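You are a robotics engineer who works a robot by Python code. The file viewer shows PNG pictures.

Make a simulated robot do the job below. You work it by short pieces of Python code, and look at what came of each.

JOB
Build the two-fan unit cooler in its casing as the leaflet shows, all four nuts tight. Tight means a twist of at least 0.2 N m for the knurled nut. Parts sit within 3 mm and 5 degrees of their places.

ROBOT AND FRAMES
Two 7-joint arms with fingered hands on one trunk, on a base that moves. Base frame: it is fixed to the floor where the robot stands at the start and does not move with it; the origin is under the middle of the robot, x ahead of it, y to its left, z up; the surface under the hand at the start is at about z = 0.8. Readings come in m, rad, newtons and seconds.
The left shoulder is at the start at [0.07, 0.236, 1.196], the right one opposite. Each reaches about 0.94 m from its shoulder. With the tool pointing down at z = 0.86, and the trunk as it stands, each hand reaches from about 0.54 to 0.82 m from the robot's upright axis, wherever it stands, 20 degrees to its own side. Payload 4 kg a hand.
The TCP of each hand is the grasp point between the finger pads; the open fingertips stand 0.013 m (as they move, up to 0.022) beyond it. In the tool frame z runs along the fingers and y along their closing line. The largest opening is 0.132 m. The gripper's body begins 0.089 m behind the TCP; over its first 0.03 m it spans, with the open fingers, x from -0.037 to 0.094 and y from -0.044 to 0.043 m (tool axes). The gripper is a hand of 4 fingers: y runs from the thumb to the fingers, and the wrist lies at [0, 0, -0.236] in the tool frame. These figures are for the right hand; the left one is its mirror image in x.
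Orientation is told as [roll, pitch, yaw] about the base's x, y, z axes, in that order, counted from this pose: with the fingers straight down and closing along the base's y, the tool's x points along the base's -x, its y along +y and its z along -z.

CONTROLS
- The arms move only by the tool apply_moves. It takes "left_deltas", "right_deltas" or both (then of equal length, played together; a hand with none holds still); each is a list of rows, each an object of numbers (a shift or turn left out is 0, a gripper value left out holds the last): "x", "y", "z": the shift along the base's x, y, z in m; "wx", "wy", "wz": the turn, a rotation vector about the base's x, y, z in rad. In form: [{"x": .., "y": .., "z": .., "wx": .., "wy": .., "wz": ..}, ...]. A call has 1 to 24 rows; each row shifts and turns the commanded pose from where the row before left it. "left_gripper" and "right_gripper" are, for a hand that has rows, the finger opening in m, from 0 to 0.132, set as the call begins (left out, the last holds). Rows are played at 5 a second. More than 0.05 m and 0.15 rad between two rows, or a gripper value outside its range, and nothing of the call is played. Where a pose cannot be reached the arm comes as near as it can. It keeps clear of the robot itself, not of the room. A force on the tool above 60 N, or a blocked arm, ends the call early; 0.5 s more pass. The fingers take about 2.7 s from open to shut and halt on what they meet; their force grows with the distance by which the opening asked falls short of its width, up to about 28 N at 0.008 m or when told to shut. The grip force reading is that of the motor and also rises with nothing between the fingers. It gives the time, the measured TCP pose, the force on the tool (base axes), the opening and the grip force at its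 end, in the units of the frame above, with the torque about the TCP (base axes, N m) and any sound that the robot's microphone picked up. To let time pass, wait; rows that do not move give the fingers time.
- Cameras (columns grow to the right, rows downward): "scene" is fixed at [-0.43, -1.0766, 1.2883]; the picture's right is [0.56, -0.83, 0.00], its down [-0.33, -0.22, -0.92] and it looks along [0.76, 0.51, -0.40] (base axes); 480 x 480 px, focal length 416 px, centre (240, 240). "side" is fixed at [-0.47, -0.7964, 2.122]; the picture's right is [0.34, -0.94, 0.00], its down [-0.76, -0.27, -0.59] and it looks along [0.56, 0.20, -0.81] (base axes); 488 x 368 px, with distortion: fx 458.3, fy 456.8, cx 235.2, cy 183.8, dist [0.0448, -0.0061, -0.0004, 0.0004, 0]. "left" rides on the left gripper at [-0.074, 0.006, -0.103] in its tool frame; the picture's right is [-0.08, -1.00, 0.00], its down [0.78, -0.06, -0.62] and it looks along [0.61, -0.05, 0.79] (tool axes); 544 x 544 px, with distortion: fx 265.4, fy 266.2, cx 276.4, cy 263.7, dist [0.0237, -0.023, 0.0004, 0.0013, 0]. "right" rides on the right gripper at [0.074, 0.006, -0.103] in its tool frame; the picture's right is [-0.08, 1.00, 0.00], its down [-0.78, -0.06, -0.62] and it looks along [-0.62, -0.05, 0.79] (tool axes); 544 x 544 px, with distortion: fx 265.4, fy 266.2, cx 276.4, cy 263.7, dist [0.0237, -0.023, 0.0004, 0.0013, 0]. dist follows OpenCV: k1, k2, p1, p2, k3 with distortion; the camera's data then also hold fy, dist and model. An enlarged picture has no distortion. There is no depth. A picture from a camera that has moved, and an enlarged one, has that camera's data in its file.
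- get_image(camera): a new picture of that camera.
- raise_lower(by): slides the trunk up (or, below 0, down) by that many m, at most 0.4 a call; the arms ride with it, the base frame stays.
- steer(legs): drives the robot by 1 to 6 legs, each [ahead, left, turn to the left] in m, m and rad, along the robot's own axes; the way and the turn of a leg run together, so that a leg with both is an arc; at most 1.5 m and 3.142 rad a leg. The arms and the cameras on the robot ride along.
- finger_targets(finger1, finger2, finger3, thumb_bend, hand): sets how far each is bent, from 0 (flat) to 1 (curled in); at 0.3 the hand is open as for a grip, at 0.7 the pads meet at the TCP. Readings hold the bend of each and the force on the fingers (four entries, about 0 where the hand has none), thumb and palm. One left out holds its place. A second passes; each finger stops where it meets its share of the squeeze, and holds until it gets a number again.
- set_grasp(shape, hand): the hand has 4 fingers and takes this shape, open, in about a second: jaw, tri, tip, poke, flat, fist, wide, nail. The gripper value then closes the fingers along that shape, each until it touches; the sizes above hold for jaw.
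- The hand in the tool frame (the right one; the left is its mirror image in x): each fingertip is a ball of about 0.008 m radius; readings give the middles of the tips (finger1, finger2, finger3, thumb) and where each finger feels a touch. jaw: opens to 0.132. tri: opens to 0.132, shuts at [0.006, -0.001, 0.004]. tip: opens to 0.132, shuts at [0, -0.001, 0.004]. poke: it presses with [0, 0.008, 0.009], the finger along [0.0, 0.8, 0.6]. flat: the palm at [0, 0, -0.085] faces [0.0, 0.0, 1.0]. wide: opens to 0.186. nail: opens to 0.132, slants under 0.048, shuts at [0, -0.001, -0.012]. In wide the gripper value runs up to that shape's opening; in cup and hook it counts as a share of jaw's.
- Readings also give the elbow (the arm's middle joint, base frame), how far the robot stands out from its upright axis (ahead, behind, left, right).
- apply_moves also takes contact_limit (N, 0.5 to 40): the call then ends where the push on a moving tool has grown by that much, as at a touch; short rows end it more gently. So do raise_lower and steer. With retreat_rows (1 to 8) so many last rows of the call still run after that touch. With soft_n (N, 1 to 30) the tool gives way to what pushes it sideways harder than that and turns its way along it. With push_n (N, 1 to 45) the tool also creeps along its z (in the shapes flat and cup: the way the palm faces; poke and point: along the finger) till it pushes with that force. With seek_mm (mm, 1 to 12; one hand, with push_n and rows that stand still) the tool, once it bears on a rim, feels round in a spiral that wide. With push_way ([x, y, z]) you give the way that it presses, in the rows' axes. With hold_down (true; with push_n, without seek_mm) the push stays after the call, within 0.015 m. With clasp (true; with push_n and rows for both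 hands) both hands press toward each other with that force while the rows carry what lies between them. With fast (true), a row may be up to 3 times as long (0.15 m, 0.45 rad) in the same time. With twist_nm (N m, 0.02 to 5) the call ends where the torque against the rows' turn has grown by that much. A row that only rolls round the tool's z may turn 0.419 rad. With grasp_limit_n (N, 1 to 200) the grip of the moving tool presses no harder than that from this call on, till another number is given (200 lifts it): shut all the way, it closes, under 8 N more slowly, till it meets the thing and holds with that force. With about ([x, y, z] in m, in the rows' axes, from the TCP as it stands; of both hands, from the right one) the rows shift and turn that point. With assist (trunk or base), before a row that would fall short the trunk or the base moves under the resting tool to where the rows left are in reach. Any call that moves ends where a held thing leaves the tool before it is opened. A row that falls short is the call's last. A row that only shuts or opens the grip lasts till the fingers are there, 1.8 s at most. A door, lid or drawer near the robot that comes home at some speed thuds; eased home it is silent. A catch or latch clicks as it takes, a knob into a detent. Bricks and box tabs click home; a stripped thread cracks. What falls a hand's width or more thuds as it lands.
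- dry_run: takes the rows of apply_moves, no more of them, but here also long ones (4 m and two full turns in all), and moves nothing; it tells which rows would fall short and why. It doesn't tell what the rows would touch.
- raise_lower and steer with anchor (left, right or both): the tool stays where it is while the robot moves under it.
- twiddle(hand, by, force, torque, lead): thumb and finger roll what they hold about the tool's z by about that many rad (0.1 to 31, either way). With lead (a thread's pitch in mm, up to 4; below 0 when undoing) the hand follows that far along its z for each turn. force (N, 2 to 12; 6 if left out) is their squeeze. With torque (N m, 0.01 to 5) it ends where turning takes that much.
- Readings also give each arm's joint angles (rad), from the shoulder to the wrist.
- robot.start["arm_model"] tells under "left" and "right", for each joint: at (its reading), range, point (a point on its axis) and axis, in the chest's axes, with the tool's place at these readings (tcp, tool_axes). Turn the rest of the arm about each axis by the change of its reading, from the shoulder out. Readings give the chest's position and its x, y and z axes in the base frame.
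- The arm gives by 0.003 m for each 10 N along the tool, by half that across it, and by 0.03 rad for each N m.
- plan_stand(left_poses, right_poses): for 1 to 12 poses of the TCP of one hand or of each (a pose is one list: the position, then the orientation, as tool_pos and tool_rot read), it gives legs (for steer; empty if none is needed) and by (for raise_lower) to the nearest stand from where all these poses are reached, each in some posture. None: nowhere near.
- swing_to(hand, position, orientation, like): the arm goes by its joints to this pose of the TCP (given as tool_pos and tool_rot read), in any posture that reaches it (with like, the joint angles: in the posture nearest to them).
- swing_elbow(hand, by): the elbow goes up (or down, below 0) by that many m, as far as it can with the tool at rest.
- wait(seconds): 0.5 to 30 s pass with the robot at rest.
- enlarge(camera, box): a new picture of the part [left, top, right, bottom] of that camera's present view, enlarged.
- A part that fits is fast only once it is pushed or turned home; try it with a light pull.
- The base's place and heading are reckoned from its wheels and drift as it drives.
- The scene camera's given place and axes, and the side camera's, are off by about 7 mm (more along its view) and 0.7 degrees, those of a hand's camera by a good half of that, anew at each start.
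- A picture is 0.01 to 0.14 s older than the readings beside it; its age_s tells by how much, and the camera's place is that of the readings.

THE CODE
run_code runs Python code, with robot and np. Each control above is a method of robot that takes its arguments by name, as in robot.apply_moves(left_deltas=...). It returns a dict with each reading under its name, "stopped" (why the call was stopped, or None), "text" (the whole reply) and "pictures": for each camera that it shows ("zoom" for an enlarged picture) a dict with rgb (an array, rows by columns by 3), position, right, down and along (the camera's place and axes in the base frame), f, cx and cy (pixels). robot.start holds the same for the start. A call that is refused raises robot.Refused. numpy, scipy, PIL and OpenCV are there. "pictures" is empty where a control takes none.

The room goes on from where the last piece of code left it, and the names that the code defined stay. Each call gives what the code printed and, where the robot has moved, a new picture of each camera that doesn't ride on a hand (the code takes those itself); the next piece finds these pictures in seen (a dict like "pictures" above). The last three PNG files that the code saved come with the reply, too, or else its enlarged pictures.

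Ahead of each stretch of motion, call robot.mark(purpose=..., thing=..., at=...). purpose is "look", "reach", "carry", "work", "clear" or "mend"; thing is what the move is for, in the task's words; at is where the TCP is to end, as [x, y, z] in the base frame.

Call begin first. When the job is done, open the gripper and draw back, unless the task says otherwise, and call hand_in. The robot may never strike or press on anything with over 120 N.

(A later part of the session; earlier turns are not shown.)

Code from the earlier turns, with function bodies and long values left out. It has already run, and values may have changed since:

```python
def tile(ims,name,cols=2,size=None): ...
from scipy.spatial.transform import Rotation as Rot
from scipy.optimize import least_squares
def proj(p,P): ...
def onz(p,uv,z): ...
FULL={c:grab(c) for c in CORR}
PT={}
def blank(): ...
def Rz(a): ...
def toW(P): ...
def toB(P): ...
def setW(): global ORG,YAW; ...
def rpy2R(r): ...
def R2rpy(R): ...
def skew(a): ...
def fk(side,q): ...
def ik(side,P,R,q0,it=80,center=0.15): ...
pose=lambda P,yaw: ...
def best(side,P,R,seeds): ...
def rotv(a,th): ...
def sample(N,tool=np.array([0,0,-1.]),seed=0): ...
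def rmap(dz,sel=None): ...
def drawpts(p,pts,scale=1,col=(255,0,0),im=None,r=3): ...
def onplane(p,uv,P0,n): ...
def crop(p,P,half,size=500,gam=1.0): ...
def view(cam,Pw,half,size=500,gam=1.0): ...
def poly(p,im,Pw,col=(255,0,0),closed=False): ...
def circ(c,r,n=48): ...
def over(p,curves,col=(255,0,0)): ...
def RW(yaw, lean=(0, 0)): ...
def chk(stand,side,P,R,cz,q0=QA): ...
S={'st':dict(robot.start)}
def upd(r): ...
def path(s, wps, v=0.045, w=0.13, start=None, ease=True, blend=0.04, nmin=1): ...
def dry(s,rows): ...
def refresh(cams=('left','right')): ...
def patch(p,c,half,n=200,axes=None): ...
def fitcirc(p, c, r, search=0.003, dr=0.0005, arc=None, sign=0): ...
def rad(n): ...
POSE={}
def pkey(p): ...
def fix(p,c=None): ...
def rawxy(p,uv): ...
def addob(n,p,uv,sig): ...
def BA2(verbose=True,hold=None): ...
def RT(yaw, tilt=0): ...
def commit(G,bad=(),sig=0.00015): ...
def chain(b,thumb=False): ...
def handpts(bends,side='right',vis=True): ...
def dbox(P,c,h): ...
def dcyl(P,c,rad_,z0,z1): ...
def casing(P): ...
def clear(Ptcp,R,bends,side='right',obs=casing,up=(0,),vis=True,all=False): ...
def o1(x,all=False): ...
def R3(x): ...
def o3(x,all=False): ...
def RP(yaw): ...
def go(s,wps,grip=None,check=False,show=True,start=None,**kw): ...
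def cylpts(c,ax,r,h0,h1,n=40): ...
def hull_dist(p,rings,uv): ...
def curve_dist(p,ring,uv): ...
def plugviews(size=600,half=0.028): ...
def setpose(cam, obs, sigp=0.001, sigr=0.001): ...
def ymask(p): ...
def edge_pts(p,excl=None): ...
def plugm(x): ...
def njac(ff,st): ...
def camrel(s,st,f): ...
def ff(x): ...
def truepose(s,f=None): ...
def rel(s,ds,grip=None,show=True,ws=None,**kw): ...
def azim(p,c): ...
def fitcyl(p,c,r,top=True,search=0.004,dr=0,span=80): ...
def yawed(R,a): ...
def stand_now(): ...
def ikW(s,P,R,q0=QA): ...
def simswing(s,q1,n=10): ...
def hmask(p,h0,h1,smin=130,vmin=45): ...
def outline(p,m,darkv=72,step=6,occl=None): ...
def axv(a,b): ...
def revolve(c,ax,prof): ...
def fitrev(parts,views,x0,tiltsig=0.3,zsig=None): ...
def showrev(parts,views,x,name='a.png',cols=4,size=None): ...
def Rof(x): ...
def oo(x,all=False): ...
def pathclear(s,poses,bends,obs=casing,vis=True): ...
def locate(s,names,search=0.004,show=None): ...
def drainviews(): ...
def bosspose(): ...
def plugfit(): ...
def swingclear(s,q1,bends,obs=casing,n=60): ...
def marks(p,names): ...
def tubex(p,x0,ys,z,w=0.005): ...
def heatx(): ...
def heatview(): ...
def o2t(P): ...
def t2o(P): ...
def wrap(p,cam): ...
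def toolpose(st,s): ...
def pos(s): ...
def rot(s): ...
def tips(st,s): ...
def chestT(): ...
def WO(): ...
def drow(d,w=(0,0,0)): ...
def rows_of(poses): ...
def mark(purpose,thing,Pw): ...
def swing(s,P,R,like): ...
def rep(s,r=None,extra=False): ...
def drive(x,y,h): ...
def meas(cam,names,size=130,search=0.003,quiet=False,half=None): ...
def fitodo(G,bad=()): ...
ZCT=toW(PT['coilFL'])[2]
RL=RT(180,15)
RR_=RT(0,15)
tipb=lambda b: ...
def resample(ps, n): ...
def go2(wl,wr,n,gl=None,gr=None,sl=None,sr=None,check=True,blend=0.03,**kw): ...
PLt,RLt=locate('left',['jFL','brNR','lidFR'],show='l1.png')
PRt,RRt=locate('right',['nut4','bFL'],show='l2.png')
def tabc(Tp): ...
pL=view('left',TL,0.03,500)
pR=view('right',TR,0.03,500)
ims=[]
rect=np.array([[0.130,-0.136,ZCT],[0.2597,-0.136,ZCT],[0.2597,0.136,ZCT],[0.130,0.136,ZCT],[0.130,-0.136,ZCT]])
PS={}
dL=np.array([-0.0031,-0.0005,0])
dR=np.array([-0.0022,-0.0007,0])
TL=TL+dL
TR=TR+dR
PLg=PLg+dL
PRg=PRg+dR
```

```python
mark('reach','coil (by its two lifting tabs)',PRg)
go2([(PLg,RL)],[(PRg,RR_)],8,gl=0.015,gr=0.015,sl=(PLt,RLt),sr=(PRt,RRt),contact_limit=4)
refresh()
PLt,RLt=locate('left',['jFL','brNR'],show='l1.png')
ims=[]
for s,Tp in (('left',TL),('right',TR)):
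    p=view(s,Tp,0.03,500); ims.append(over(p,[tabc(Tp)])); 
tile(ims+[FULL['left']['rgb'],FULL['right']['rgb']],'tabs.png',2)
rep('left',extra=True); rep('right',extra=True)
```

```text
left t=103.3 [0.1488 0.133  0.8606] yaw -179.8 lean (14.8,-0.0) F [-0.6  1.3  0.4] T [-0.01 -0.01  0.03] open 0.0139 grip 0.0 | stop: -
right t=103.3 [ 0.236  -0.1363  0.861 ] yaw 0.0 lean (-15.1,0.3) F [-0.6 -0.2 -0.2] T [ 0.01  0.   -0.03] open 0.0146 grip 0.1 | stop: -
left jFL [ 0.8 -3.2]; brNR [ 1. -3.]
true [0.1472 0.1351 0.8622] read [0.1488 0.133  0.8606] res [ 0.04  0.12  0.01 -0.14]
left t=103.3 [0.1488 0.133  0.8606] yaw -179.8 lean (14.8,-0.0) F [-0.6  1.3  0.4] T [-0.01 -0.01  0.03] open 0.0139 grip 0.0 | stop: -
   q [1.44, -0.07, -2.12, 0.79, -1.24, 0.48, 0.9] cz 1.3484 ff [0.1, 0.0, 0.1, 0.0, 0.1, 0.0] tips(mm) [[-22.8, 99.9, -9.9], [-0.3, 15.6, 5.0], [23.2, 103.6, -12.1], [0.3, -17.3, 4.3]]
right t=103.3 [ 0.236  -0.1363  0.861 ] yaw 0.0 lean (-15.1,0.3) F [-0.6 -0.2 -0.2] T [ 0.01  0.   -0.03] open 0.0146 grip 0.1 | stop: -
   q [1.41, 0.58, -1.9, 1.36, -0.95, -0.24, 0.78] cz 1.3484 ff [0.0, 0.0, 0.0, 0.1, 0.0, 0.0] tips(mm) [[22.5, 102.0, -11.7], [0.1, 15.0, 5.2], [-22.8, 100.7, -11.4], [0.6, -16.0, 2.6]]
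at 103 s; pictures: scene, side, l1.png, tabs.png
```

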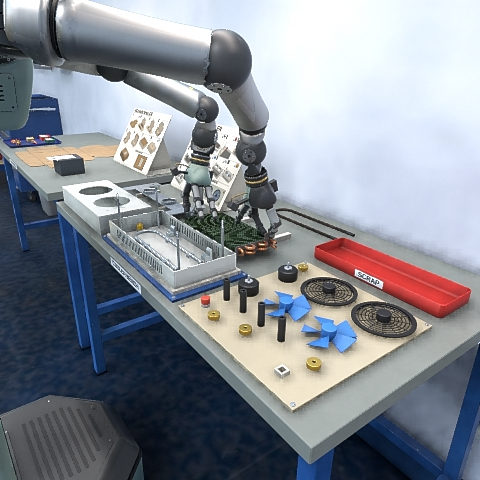

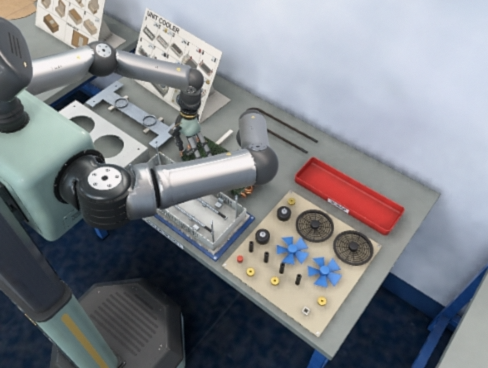

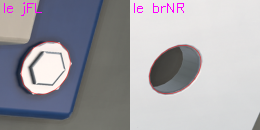

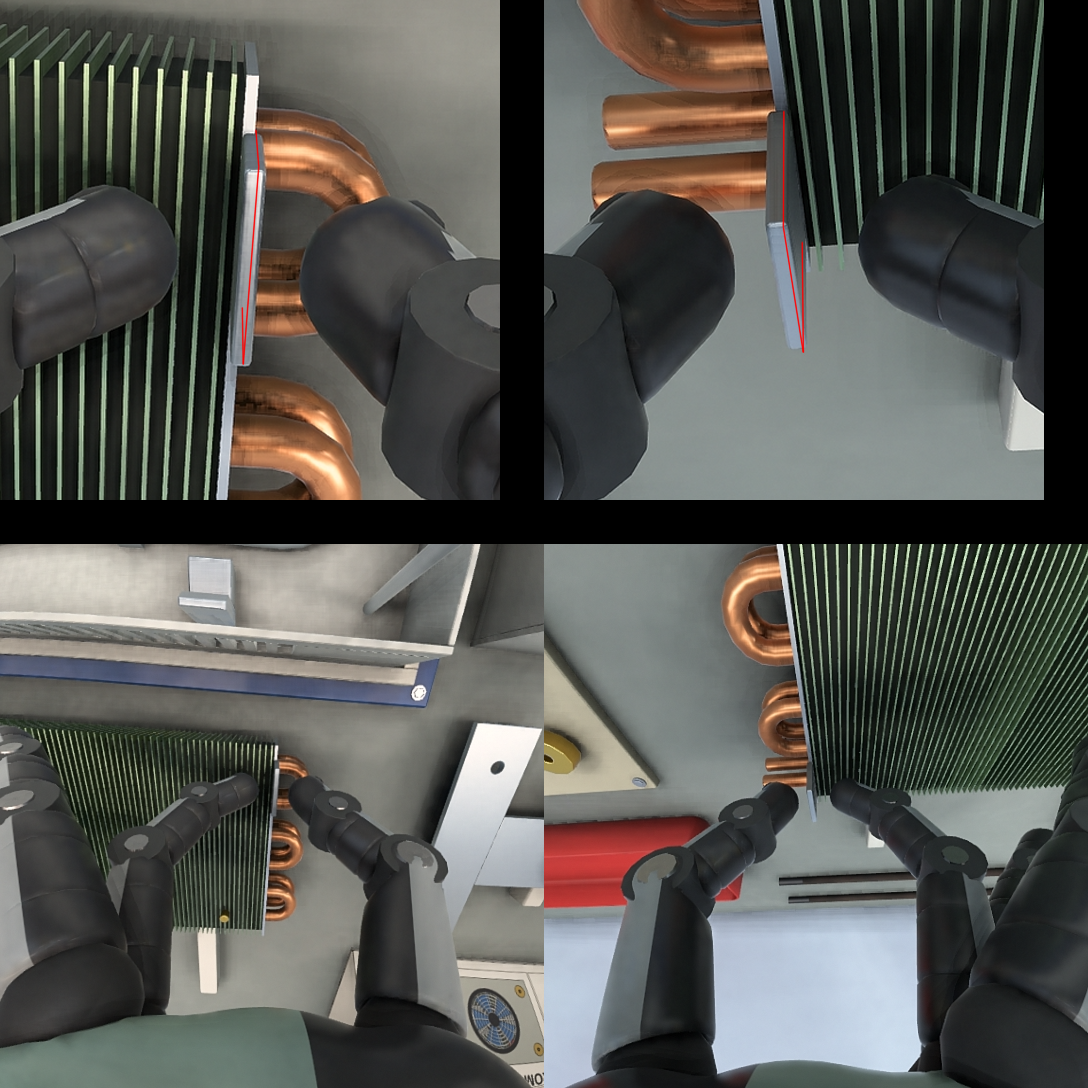

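```python
Z0=[drow((0,0,0))]
upd(robot.apply_moves(left_deltas=Z0*2,right_deltas=Z0*2,left_gripper=0.0,right_gripper=0.0,grasp_limit_n=22))
rep('left',extra=True); rep('right',extra=True)
refresh()
ims=[]
for s,Tp in (('left',TL),('right',TR)):
    p=view(s,Tp,0.03,500); ims.append(p['rgb']); 
ims+= [view('scene',TR,0.04,500)['rgb'],view('scene',TL,0.04,500)['rgb']]
tile(ims,'tabs.png',2)
```

```text
left t=105.8 [0.1484 0.1331 0.8611] yaw -179.8 lean (14.8,0.1) F [0.2 0.3 0.2] T [-0.01 -0.03  0.01] open 0.0004 grip 21.7 | stop: -
   q [1.44, -0.06, -2.12, 0.8, -1.24, 0.47, 0.9] cz 1.3484 ff [0.0, 19.3, 0.0, 0.0, 19.2, 0.0] tips(mm) [[-23.5, 86.1, 1.6], [-0.4, 5.8, 3.9], [23.6, 84.0, -0.3], [0.1, -8.2, 2.9]]
   meanF [-0.   0.4  0. ]   touch [None, [0.6, 1.5, 4.1], None, [0.0, -1.7, 2.3]]
right t=105.8 [ 0.2355 -0.1374  0.8626] yaw -0.0 lean (-15.1,0.2) F [-0.9 -0.1  0.1] T [0.04 0.01 0.03] open 0.0 grip 22.1 | stop: -
   q [1.41, 0.59, -1.9, 1.37, -0.95, -0.24, 0.78] cz 1.3484 ff [0.0, 19.3, 0.1, 0.0, 19.3, 0.1] tips(mm) [[22.9, 78.1, 3.0], [0.7, 4.0, 4.6], [-23.6, 88.5, -1.0], [0.4, -9.0, 2.7]]
   meanF [ 0.2 -0.1 -0.1]   touch [None, [-0.2, 0.2, 5.1], None, [0.2, -3.4, 3.0]]
at 106 s; pictures: scene, side, tabs.png
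```

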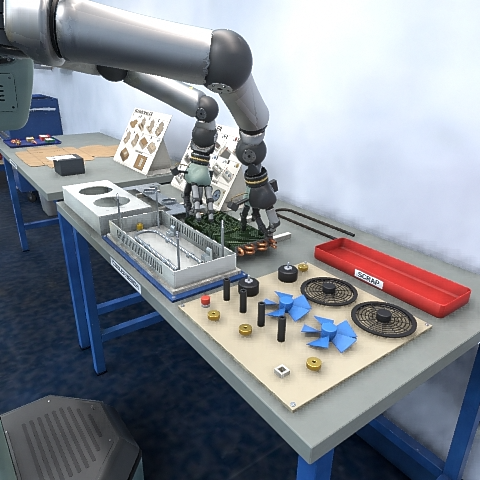

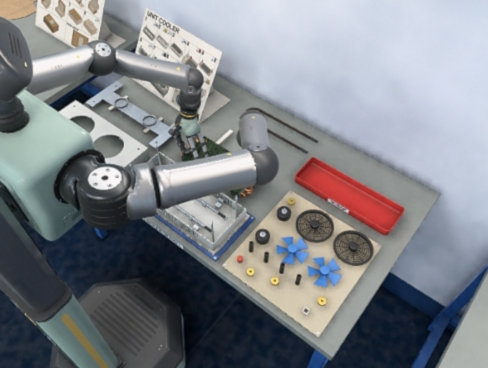

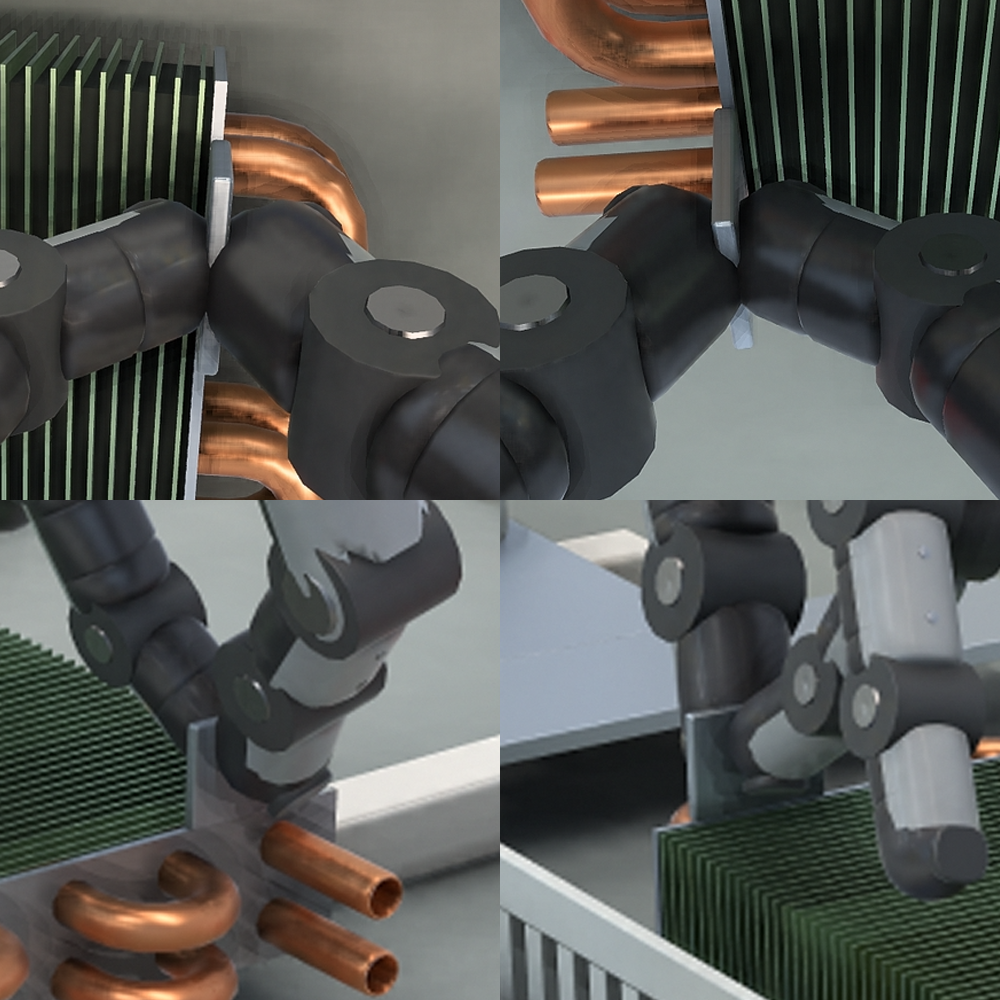

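```python
def both(ds,**kw):
    rows=[drow(d) for d in ds]
    r=upd(robot.apply_moves(left_deltas=rows,right_deltas=rows,**kw)); rep('left',extra=True); rep('right',extra=True); return r
sh=np.array([-0.192,0.0009,0]); 
mark('carry','coil',PRg+sh+[0,0,0.013])
both([(0,0,z) for z in (0.003,0.006,0.010,0.014,0.014,0.009,0.004)])
refresh()
ims=[]
for s,Tp in (('left',TL),('right',TR)):
    p=view(s,Tp+[0,0,0.06],0.03,500); ims.append(p['rgb']); 
ims+= [view('scene',TR+[0,0,0.06],0.04,500)['rgb'],view('scene',np.array([0.19,0,0.89]),0.17,500)['rgb']]
tile(ims,'tabs.png',2)
```

```text
left t=108.1 [0.1478 0.1329 0.9235] yaw -179.8 lean (14.8,0.1) F [-0.1  1.  -1.8] T [-0.06 -0.02  0.01] open 0.0004 grip 22.2 | stop: -
   q [1.57, 0.0, -2.07, 0.97, -1.3, 0.48, 0.97] cz 1.346 ff [0.1, 18.8, 0.0, 0.0, 19.7, 0.1] tips(mm) [[-23.6, 87.6, 0.7], [-0.4, 5.8, 3.9], [22.4, 79.3, 2.8], [0.1, -8.2, 2.9]]
   touch [None, [0.5, 0.8, 4.0], None, [0.0, -2.8, 3.1]]
right t=108.1 [ 0.2354 -0.139   0.9219] yaw -0.0 lean (-15.1,0.3) F [ 1.2 -0.7 -1.9] T [0.04 0.   0.  ] open 0.0 grip 21.7 | stop: -
   q [1.51, 0.64, -1.85, 1.47, -1.08, -0.22, 0.83] cz 1.346 ff [0.1, 19.0, 0.0, 0.0, 19.8, 0.1] tips(mm) [[22.9, 78.1, 3.0], [0.7, 4.0, 4.6], [-23.6, 88.5, -1.0], [0.4, -9.0, 2.7]]
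   touch [None, [-1.3, -0.8, 5.3], None, [-0.3, -3.4, 3.3]]
at 108 s; pictures: scene, side, tabs.png
```

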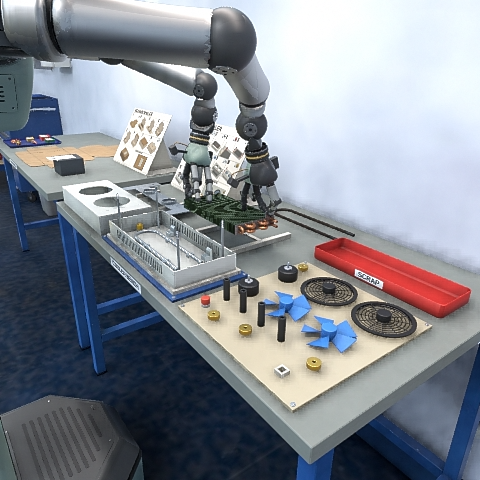

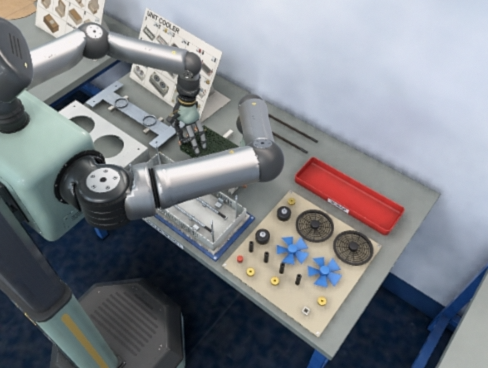

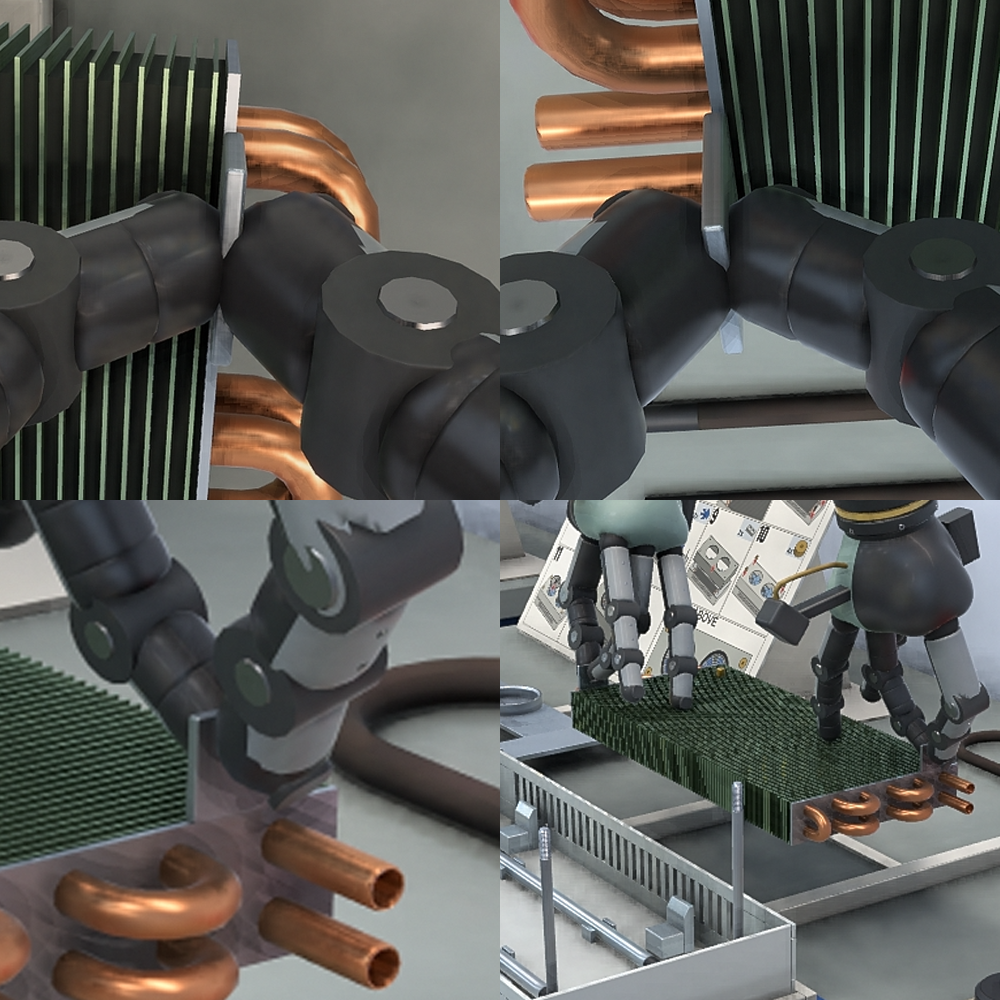

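```python
P0=np.array([0,0,0.06]); 
wp=[(np.array([-0.012,0,0.092]),None),(np.array([-0.175,0.0009,0.092]),None),(np.array([-0.192,0.0009,0.080]),None),(np.array([-0.192,0.0009,0.050]),None)]
pp=resample(path('left',wp,v=0.004,w=0.0125,start=(P0,np.eye(3)),ease=False,blend=0.015),16)
print(np.round([p for p,_ in pp],4))
for s,Pg,R_ in (('left',PLg,RL),('right',PRg,RR_)):
    poses=[(Pg+p,R_) for p,_ in resample(path('left',wp+[(np.array([-0.192,0.0009,0.013]),None)],v=0.004,w=0.0125,start=(P0,np.eye(3)),ease=False,blend=0.015),60)]
    print(s,pathclear(s,poses,tipb(0.7)))
rows=rows_of(pp); print(robot.dry_run(left_deltas=rows,right_deltas=rows)['text'].split('\n')[0])
```

```text
[[ 0.      0.      0.06  ]
 [-0.0029  0.      0.0677]
 [-0.0091  0.      0.0826]
 [-0.0199  0.      0.0909]
 [-0.0356  0.0001  0.092 ]
 [-0.0521  0.0002  0.092 ]
 [-0.0686  0.0003  0.092 ]
 [-0.085   0.0004  0.092 ]
 [-0.1015  0.0005  0.092 ]
 [-0.118   0.0006  0.092 ]
 [-0.1344  0.0007  0.092 ]
 [-0.1509  0.0008  0.092 ]
 [-0.1672  0.0009  0.0914]
 [-0.1821  0.0009  0.0861]
 [-0.1905  0.0009  0.074 ]
 [-0.192   0.0009  0.0582]
 [-0.192   0.0009  0.05  ]]
left (0.0114, 'studNL', 59, array([-0.0441,  0.1353,  0.9027]))
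right (0.0106, 'studFR', 65, array([ 0.0474, -0.1353,  0.9397]))
every row is in reach
at 108 s; pictures: scene, side
```

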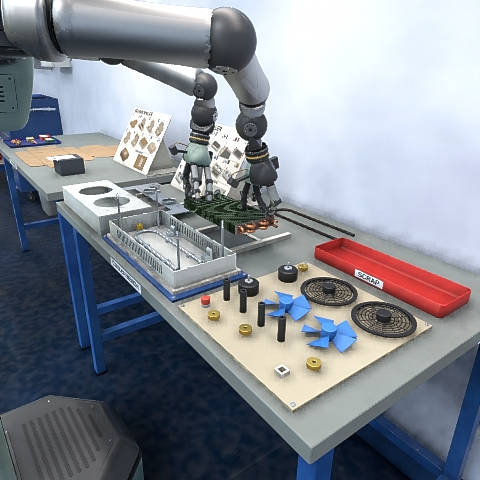

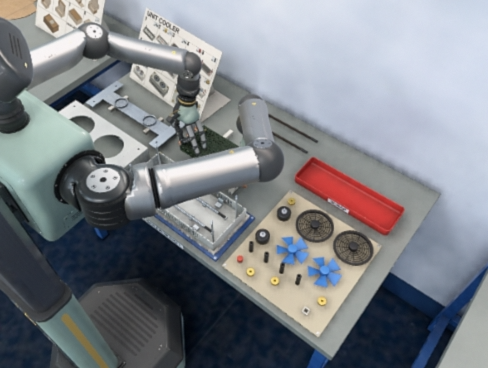

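```python
upd(robot.apply_moves(left_deltas=rows,right_deltas=rows)); rep('left',extra=True); rep('right',extra=True)
refresh()
tile([FULL['left']['rgb'],FULL['right']['rgb'],view('scene',np.array([0,0,0.87]),0.2,544)['rgb'],view('side',np.array([0,0,0.87]),0.22,544)['rgb']],'all.png',2)
```

```text
left t=111.8 [-0.0458  0.1319  0.9115] yaw -179.8 lean (14.8,0.1) F [ 0.7 -2.  -2.3] T [-0.02 -0.02  0.01] open 0.0004 grip 22.1 | stop: -
   q [1.59, 0.27, -2.0, 1.88, -1.16, 0.15, 1.57] cz 1.3425 ff [0.1, 20.2, 0.1, 0.0, 18.0, 0.0] tips(mm) [[-23.6, 87.6, 0.7], [-0.4, 5.8, 3.9], [22.4, 79.3, 2.8], [0.1, -8.2, 2.9]]
   touch [None, [0.1, 0.3, 3.9], None, [-0.4, -0.3, 3.1]]
right t=111.8 [ 0.043  -0.1362  0.9119] yaw -0.0 lean (-15.1,0.2) F [-0.7  1.8 -1.4] T [0.08 0.02 0.03] open 0.0 grip 22.3 | stop: -
   q [1.49, 0.89, -1.94, 2.17, -1.14, -0.52, 1.21] cz 1.3425 ff [0.4, 20.8, 0.0, 0.1, 18.8, 0.1] tips(mm) [[23.2, 76.5, 4.1], [0.7, 4.0, 4.6], [-23.6, 88.5, -1.0], [-0.2, -8.7, 1.6]]
   touch [[25.4, 76.8, 11.0], [0.6, 0.1, 4.8], None, [-0.4, -3.8, 1.0]]
at 112 s; pictures: scene, side, all.png
```

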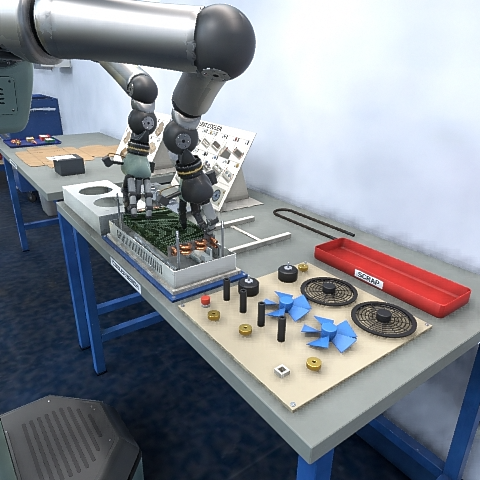

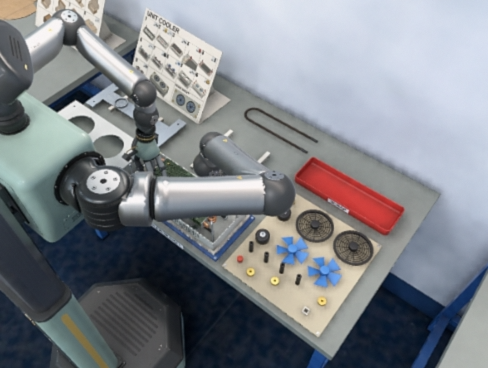

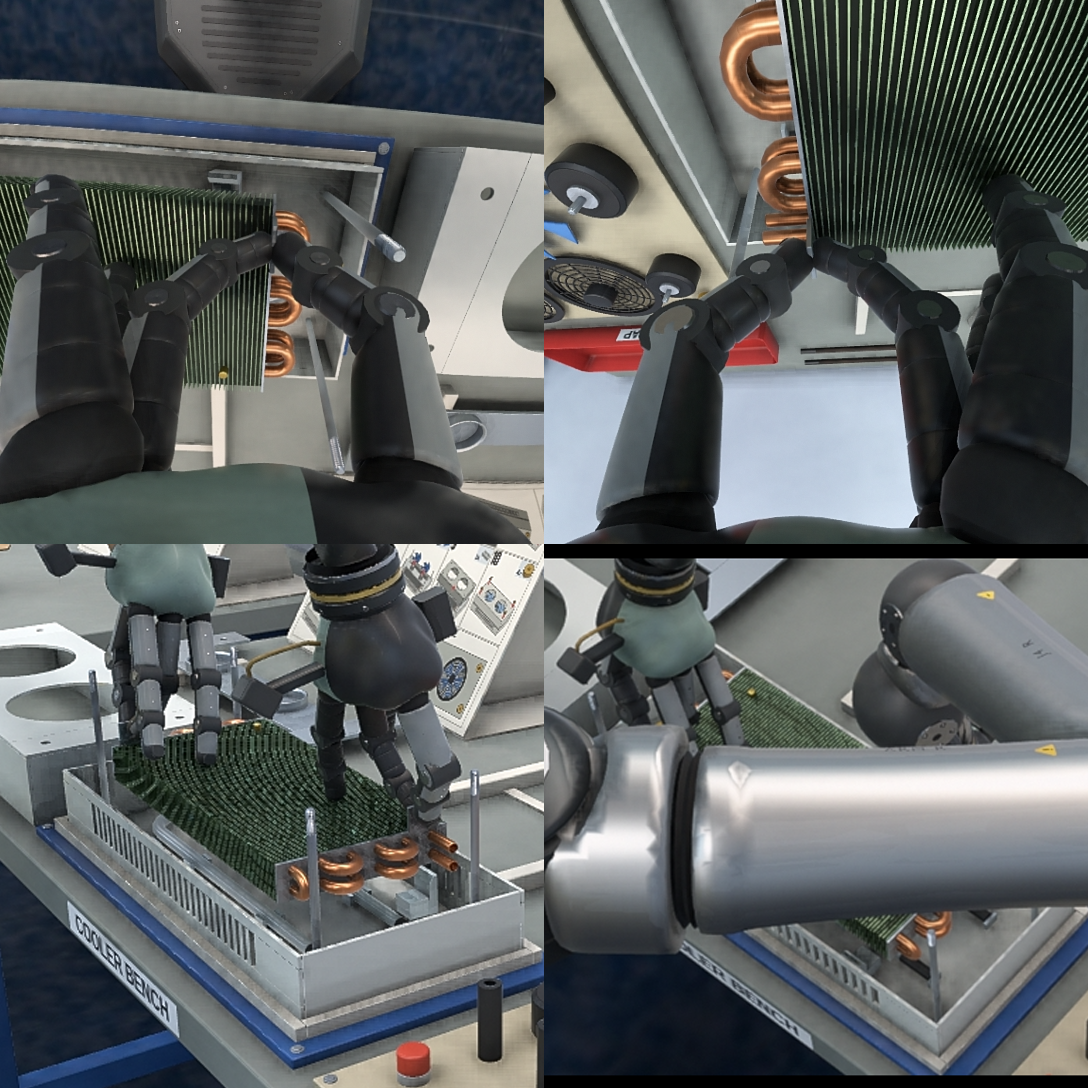

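```python
PLt,RLt=locate('left',['jNL','lidNR'],search=0.005,show='l1.png')
def coilrect(c,z,yaw=0):
    r=np.array([[-0.065,-0.136,0],[0.065,-0.136,0],[0.065,0.136,0],[-0.065,0.136,0],[-0.065,-0.136,0]])@Rz(yaw).T+[c[0],c[1],z]
    return np.concatenate([np.linspace(r[i],r[i+1],60) for i in range(4)])
zt=ZCT+0.05; ims=[]; PS={}
for k,(s,c) in enumerate([('left',(-0.065,0.136,zt)),('left',(0.058,0.125,zt)),('left',(-0.065,0.0,zt)),('scene',(-0.065,-0.136,zt)),('scene',(0.05,-0.136,zt)),('scene',(0.05,0.11,zt))]):
    p=view(s,np.array(c),0.025,400); PS[k]=p
    ims.append(over(p,[coilrect((0,0),zt),circ(np.array((0.0465,0.110,zt+0.004)),0.003)]))
tile(ims,'c.png',3)
```

```text
left jNL [-0.9 -0.9]; lidNR [-0.6 -0.8]
true [-0.0463  0.1362  0.9128] read [-0.0458  0.1319  0.9115] res [ 0.    0.12  0.02 -0.1 ]
at 112 s; pictures: l1.png, c.png
```

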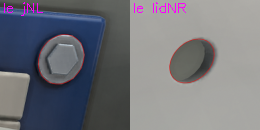

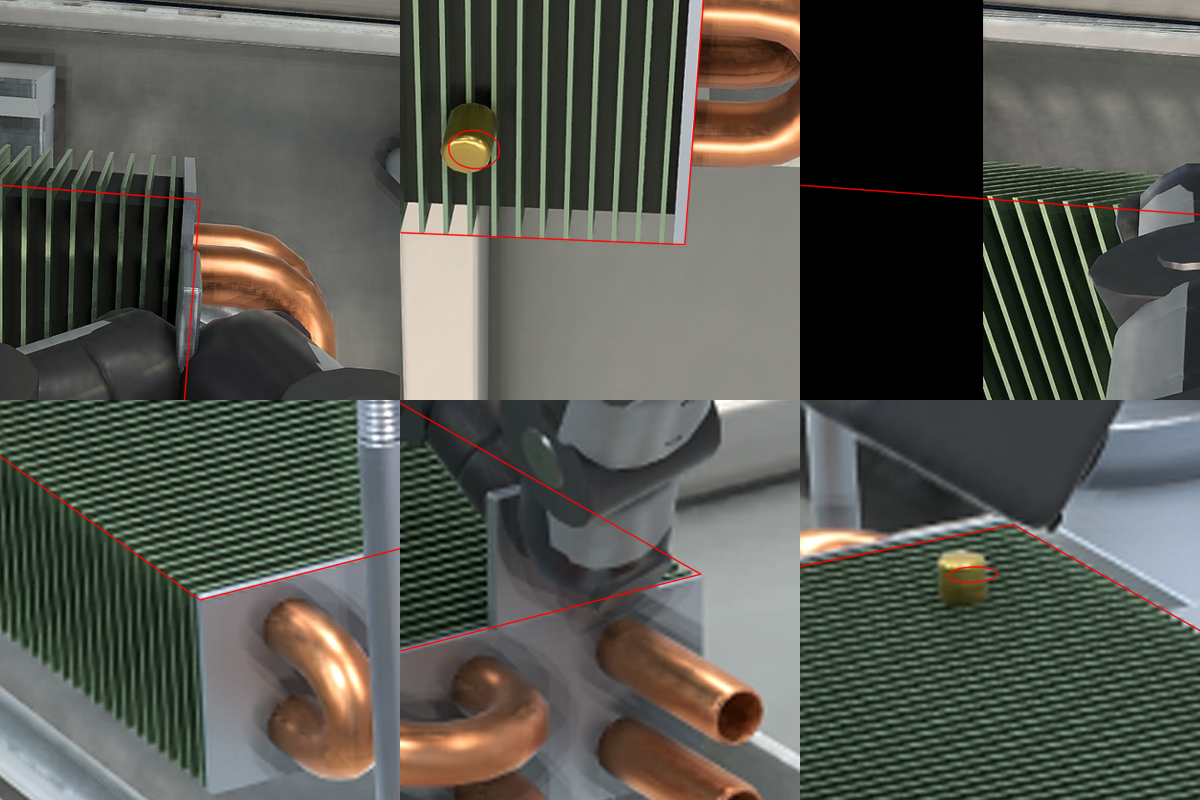

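```python
both([(0.0001,0,-0.008)]*3+[(0,0,-0.004)]*2+[(0,0,-0.002)]*4,contact_limit=3)
refresh()
PLt,RLt=locate('left',['jNL','lidNR'],search=0.005)
zt=ZCT+0.013; ims=[]; PS={}
for k,(s,c) in enumerate([('left',(-0.06,0.12,zt)),('left',(0.058,0.125,zt)),('right',(0.06,-0.1,zt)),('scene',(-0.065,-0.136,zt)),('scene',(0.05,-0.12,zt)),('scene',(0.05,0.11,zt))]):
    p=view(s,np.array(c),0.03,400); PS[k]=p
    ims.append(over(p,[coilrect((0,0),zt),circ(np.array((0.045,0.110,zt+0.006)),0.003)]))
tile(ims,'c.png',3)
```

```text
left t=115.1 [-0.0457  0.134   0.871 ] yaw -179.8 lean (15.0,-0.0) F [ 0.4 -3.2 -2.3] T [-0.01  0.02  0.03] open 0.0004 grip 22.2 | stop: -
   q [1.51, 0.24, -2.06, 1.79, -1.1, 0.09, 1.52] cz 1.3477 ff [0.0, 20.1, 0.1, 0.1, 18.1, 0.1] tips(mm) [[-23.6, 87.6, 0.7], [-0.4, 5.8, 3.9], [22.4, 79.3, 2.8], [0.1, -8.2, 2.9]]
   touch [None, [0.1, 0.9, 4.1], None, [0.3, -0.7, 3.0]]
right t=115.1 [ 0.0444 -0.1373  0.8724] yaw -0.0 lean (-15.1,0.2) F [-1.4  1.6 -2.7] T [ 0.03 -0.02  0.  ] open 0.0 grip 21.9 | stop: -
   q [1.4, 0.87, -1.96, 2.08, -1.03, -0.59, 1.11] cz 1.3477 ff [0.1, 20.7, 0.1, 0.1, 18.7, 0.0] tips(mm) [[23.2, 76.5, 4.1], [0.7, 4.0, 4.6], [-23.6, 88.5, -1.0], [-0.2, -8.7, 1.6]]
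   touch [None, [-0.2, 0.4, 5.5], None, [-0.2, -3.1, 1.5]]
left jNL [ 0.6 -1.6]; lidNR [ 1.  -1.8]
true [-0.0459  0.1359  0.873 ] read [-0.0457  0.134   0.871 ] res [-0.04  0.2   0.07 -0.21]
at 115 s; pictures: scene, side, c.png
```

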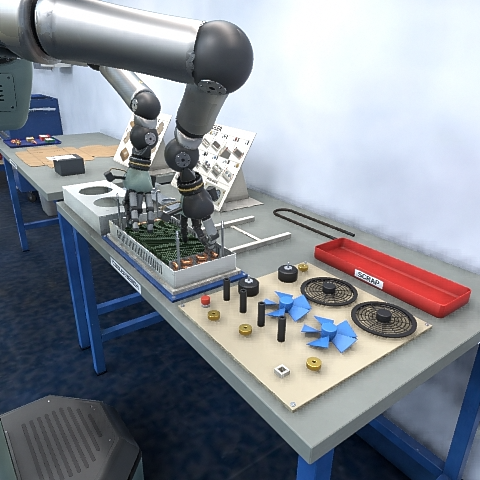

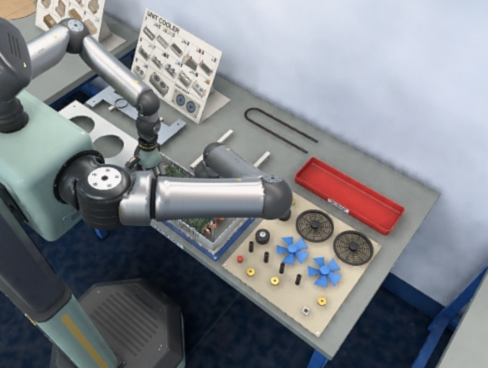

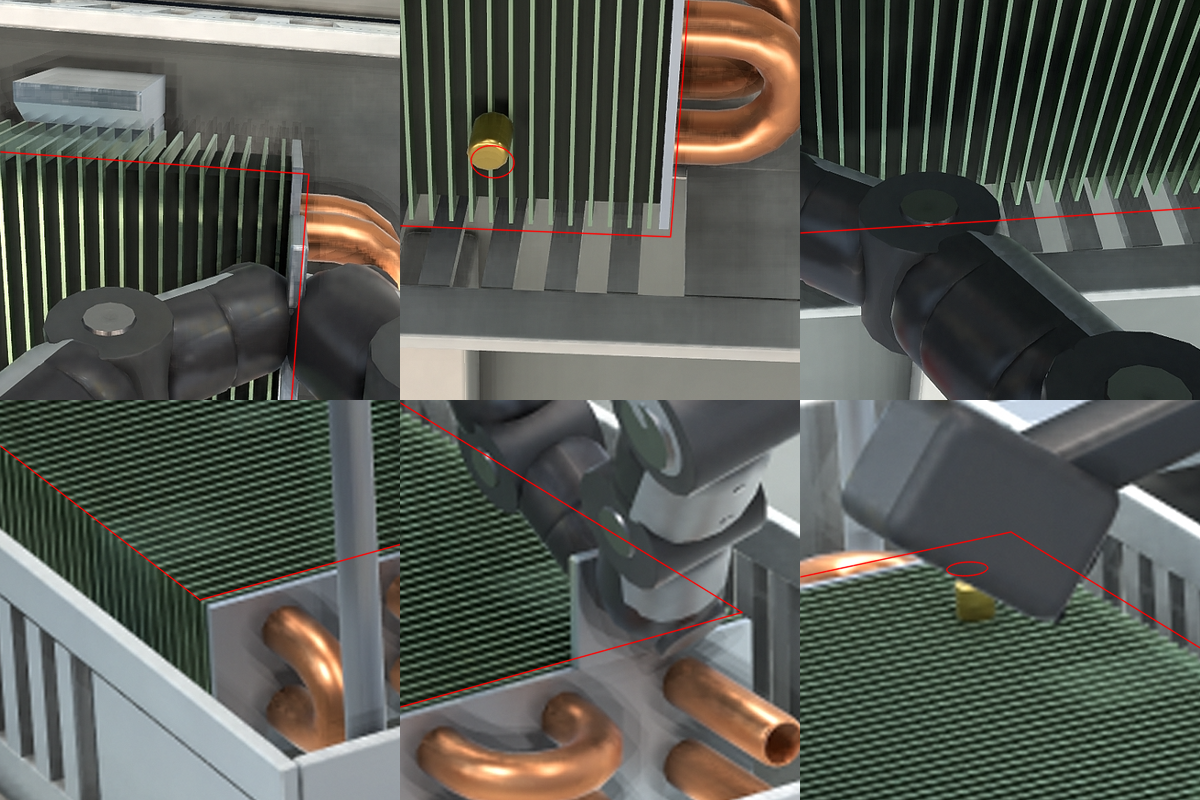

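```python
both([(0,0,-0.001)]*8,contact_limit=2.5)
```

```text
left t=116.4 [-0.0439  0.1321  0.8698] yaw -179.8 lean (14.8,0.1) F [ 0.  -0.6 -0.4] T [-0.01  0.01 -0.01] open 0.0004 grip 22.5 | stop: stopped in row 4 (left hand): the force on the tool changed by as much as was asked; the commanded pose now li
   q [1.51, 0.24, -2.06, 1.78, -1.1, 0.09, 1.51] cz 1.3473 ff [0.1, 19.8, 0.1, 0.0, 19.2, 0.0] tips(mm) [[-23.6, 87.6, 0.7], [-0.4, 5.8, 3.9], [22.4, 79.3, 2.8], [0.1, -8.2, 2.9]]
   touch [None, [-0.6, 1.3, 4.7], None, [-0.3, -1.9, 2.1]]
right t=116.4 [ 0.0453 -0.1376  0.8708] yaw -0.0 lean (-15.1,0.2) F [ 0.1  1.2 -1. ] T [0.07 0.   0.  ] open 0.0 grip 22.2 | stop: stopped in row 4 (left hand): the force on the tool changed by as much as was asked; the commanded pose now li
   q [1.39, 0.87, -1.96, 2.07, -1.03, -0.59, 1.1] cz 1.3473 ff [0.1, 20.6, 0.1, 0.0, 20.0, 0.1] tips(mm) [[23.2, 76.5, 4.1], [0.7, 4.0, 4.6], [-23.6, 88.5, -1.0], [-0.2, -8.7, 1.6]]
   touch [None, [0.3, -0.3, 5.0], None, [-0.3, -3.5, 2.1]]
at 116 s; pictures: scene, side
```

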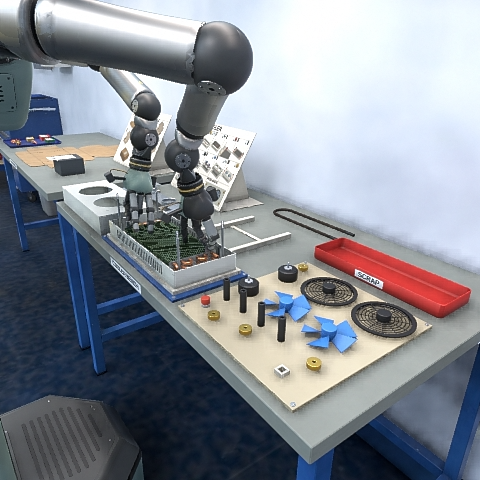

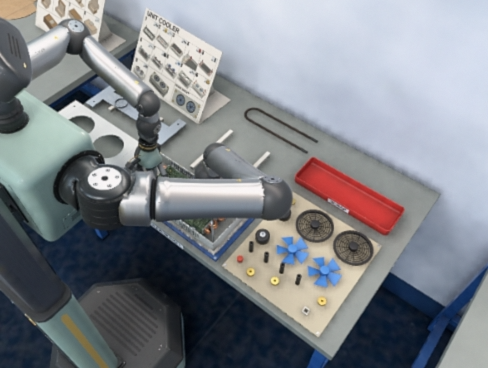

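```python
refresh()
PLt,RLt=locate('left',['jNL','lidNR'],search=0.005)
zt=ZCT+0.010; ims=[]; PS={}
for k,(s,c) in enumerate([('left',(-0.065,0.115,zt-0.01)),('left',(0.058,0.125,zt)),('right',(-0.02,-0.136,zt)),('scene',(-0.065,-0.136,zt)),('scene',(0.05,-0.12,zt)),('side',(0.05,0.11,zt))]):
    p=view(s,np.array(c),0.03,500); PS[k]=p
    ims.append(over(p,[coilrect((0,0),zt),circ(np.array((0.045,0.110,zt+0.006)),0.003)]))
tile(ims,'c.png',3)
```

```text
left jNL [ 1.5 -1.8]; lidNR [-1.4 -5. ]
true [-0.0438  0.1336  0.8749] read [-0.0439  0.1321  0.8698] res [ 0.04 -0.93 -0.03  1.52]
at 116 s; pictures: c.png
```

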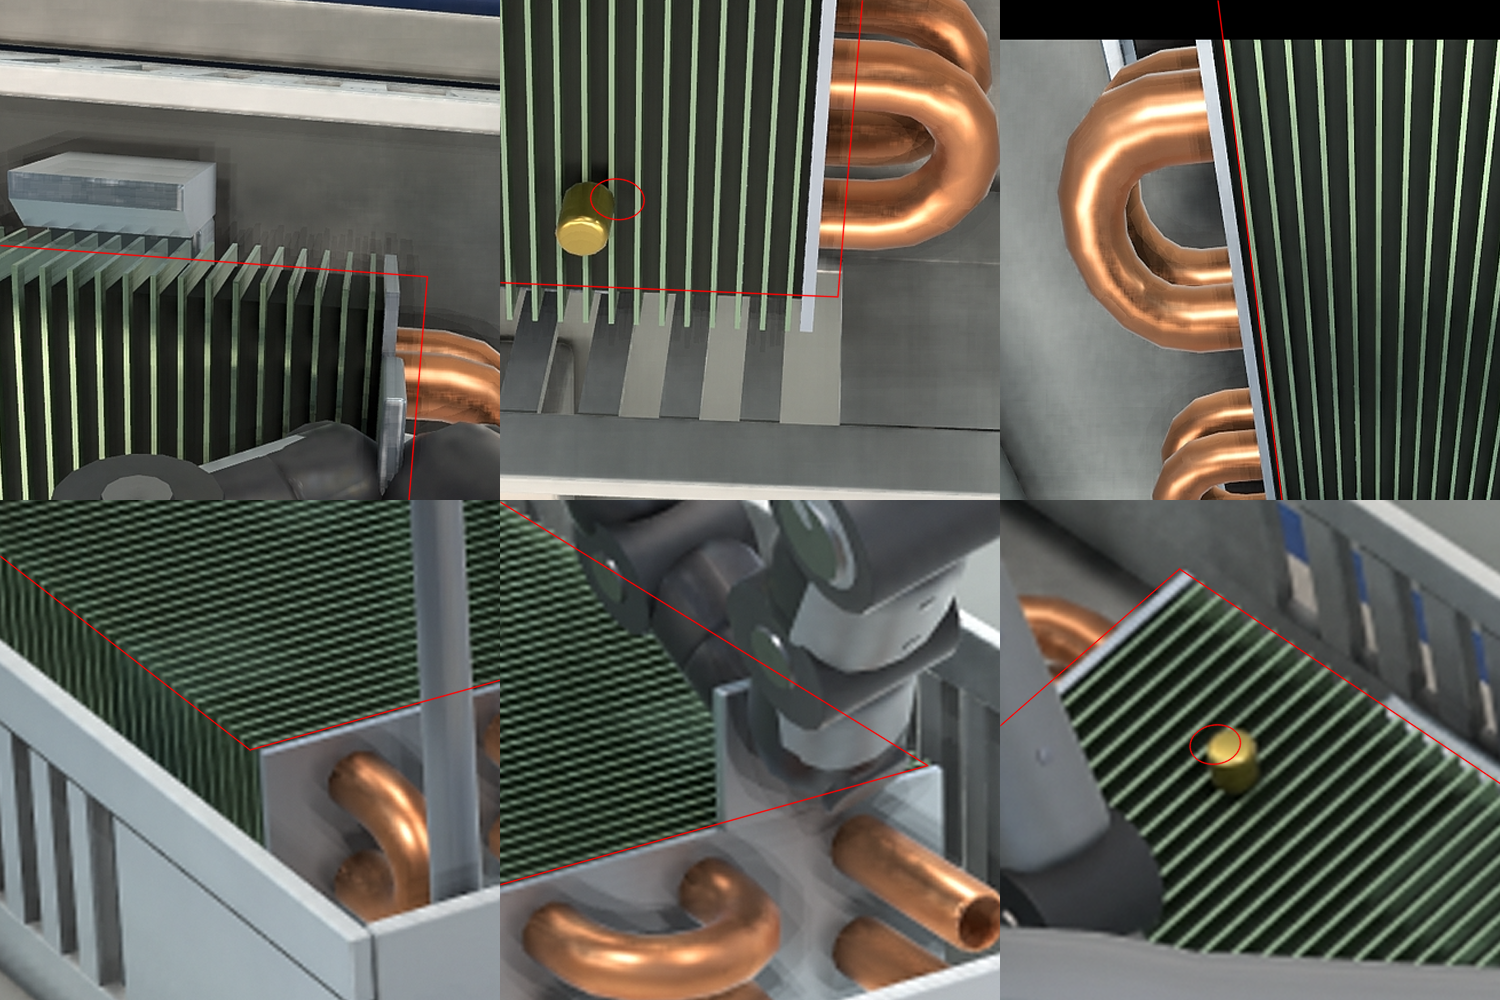

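```python
POSE.pop(pkey(FULL['left']),None)
PLt,RLt=locate('left',['jNL','lidNR'],search=0.003,show='l1.png')
zt=ZCT+0.010; ims=[]; PS={}
for k,(s,c) in enumerate([('left',(-0.065,0.125,zt)),('left',(0.058,0.125,zt)),('left',(-0.06,0.178,0.947)),('scene',(-0.065,-0.136,zt)),('scene',(0.062,-0.13,zt)),('side',(0.055,0.125,zt))]):
    p=view(s,np.array(c),0.02,500); PS[k]=p
    ims.append(over(p,[coilrect((0,0),zt),circ(np.array((0.046,0.110,zt+0.006)),0.003),circ(toW(PT['sNL']),0.002)]))
tile(ims,'c.png',3)
```

```text
left jNL [ 1.5 -1.8]; lidNR [ 1.5 -3.4]
true [-0.0448  0.1344  0.8734] read [-0.0439  0.1321  0.8698] res [-0.12  0.16  0.13 -0.17]
at 116 s; pictures: l1.png, c.png
```

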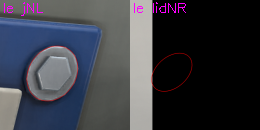

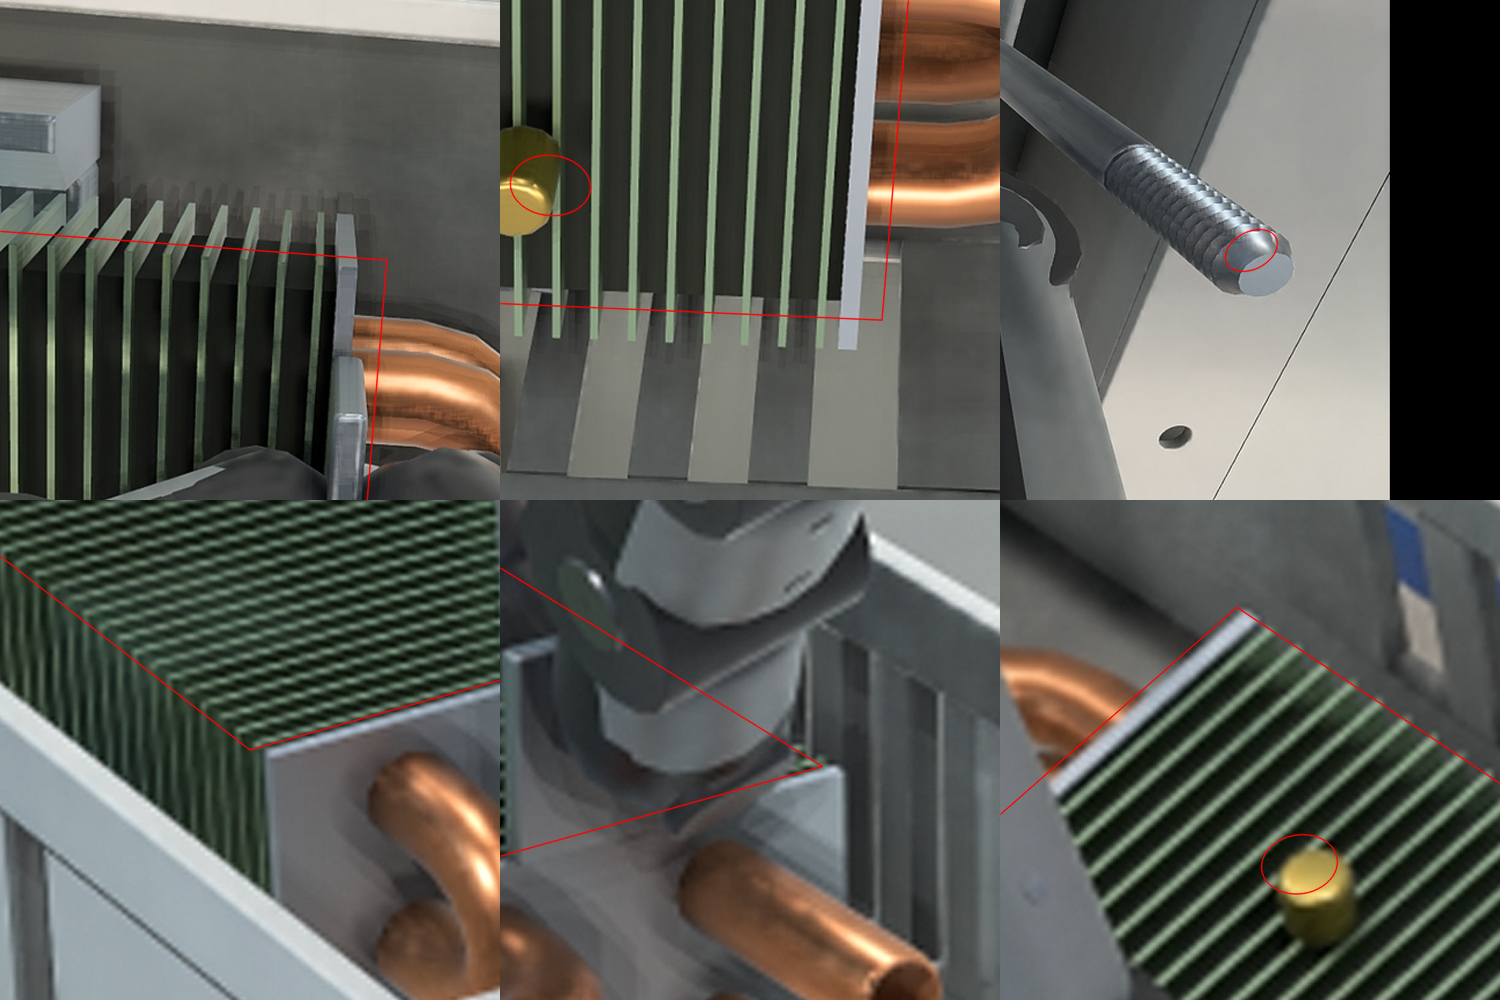

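```python
POSE.pop(pkey(FULL['left']),None)
g,_=meas('left',['jNL'])
obs=[(p,uv,toW(PT[n])) for n,p,uv in g]+[(PS[2],np.array([265.,274.]),toW(PT['sNL']))]
print(setpose('left',obs)); print(truepose('left')[0])
# coil points (outer corners of end plates, stub top) in coil frame
obsC=[(PS[0],(355,266),(-0.065,0.1365,0)),(PS[1],(356,349),(0.065,0.1365,0)),(PS[3],(273,255),(-0.065,-0.1365,0)),(PS[4],(343,270),(0.065,-0.1365,0)),(PS[5],(243,108),(0.065,0.1365,0)),(PS[5],(313,372),(0.046,0.110,0.006)),(PS[1],(22,205),(0.046,0.110,0.006))]
def f(k):
    r=[]
    for p,uv,X in obsC:
        Xw=np.array(X)@Rz(k[3]).T+k[:3]; r+=list((proj(fix(p),toB(Xw))[0]-uv)/12.5)
    return np.array(r)
s_=least_squares(f,[0,0,0.856,0],x_scale=0.001); print(s_.x,np.degrees(s_.x[3]),np.round(s_.fun,1))
```

```text
left jNL [ 1.5 -1.8]
(array([ 0.0001, -0.0002, -0.    ,  0.0021, -0.0015,  0.    ]), array([ 0.0204,  0.0277,  0.0183, -0.059 ]))
[-0.0449  0.1357  0.8703]
[ 0.0006 -0.0011  0.8554  0.0041] 0.23610049581068776 [ 0.4 -0.1  0.4 -0.1  0.1  0.3  0.1  0.2 -0.1  0.3 -0.2  0.  -0.6  0.8]
at 116 s; pictures: 537_zoom.png
```

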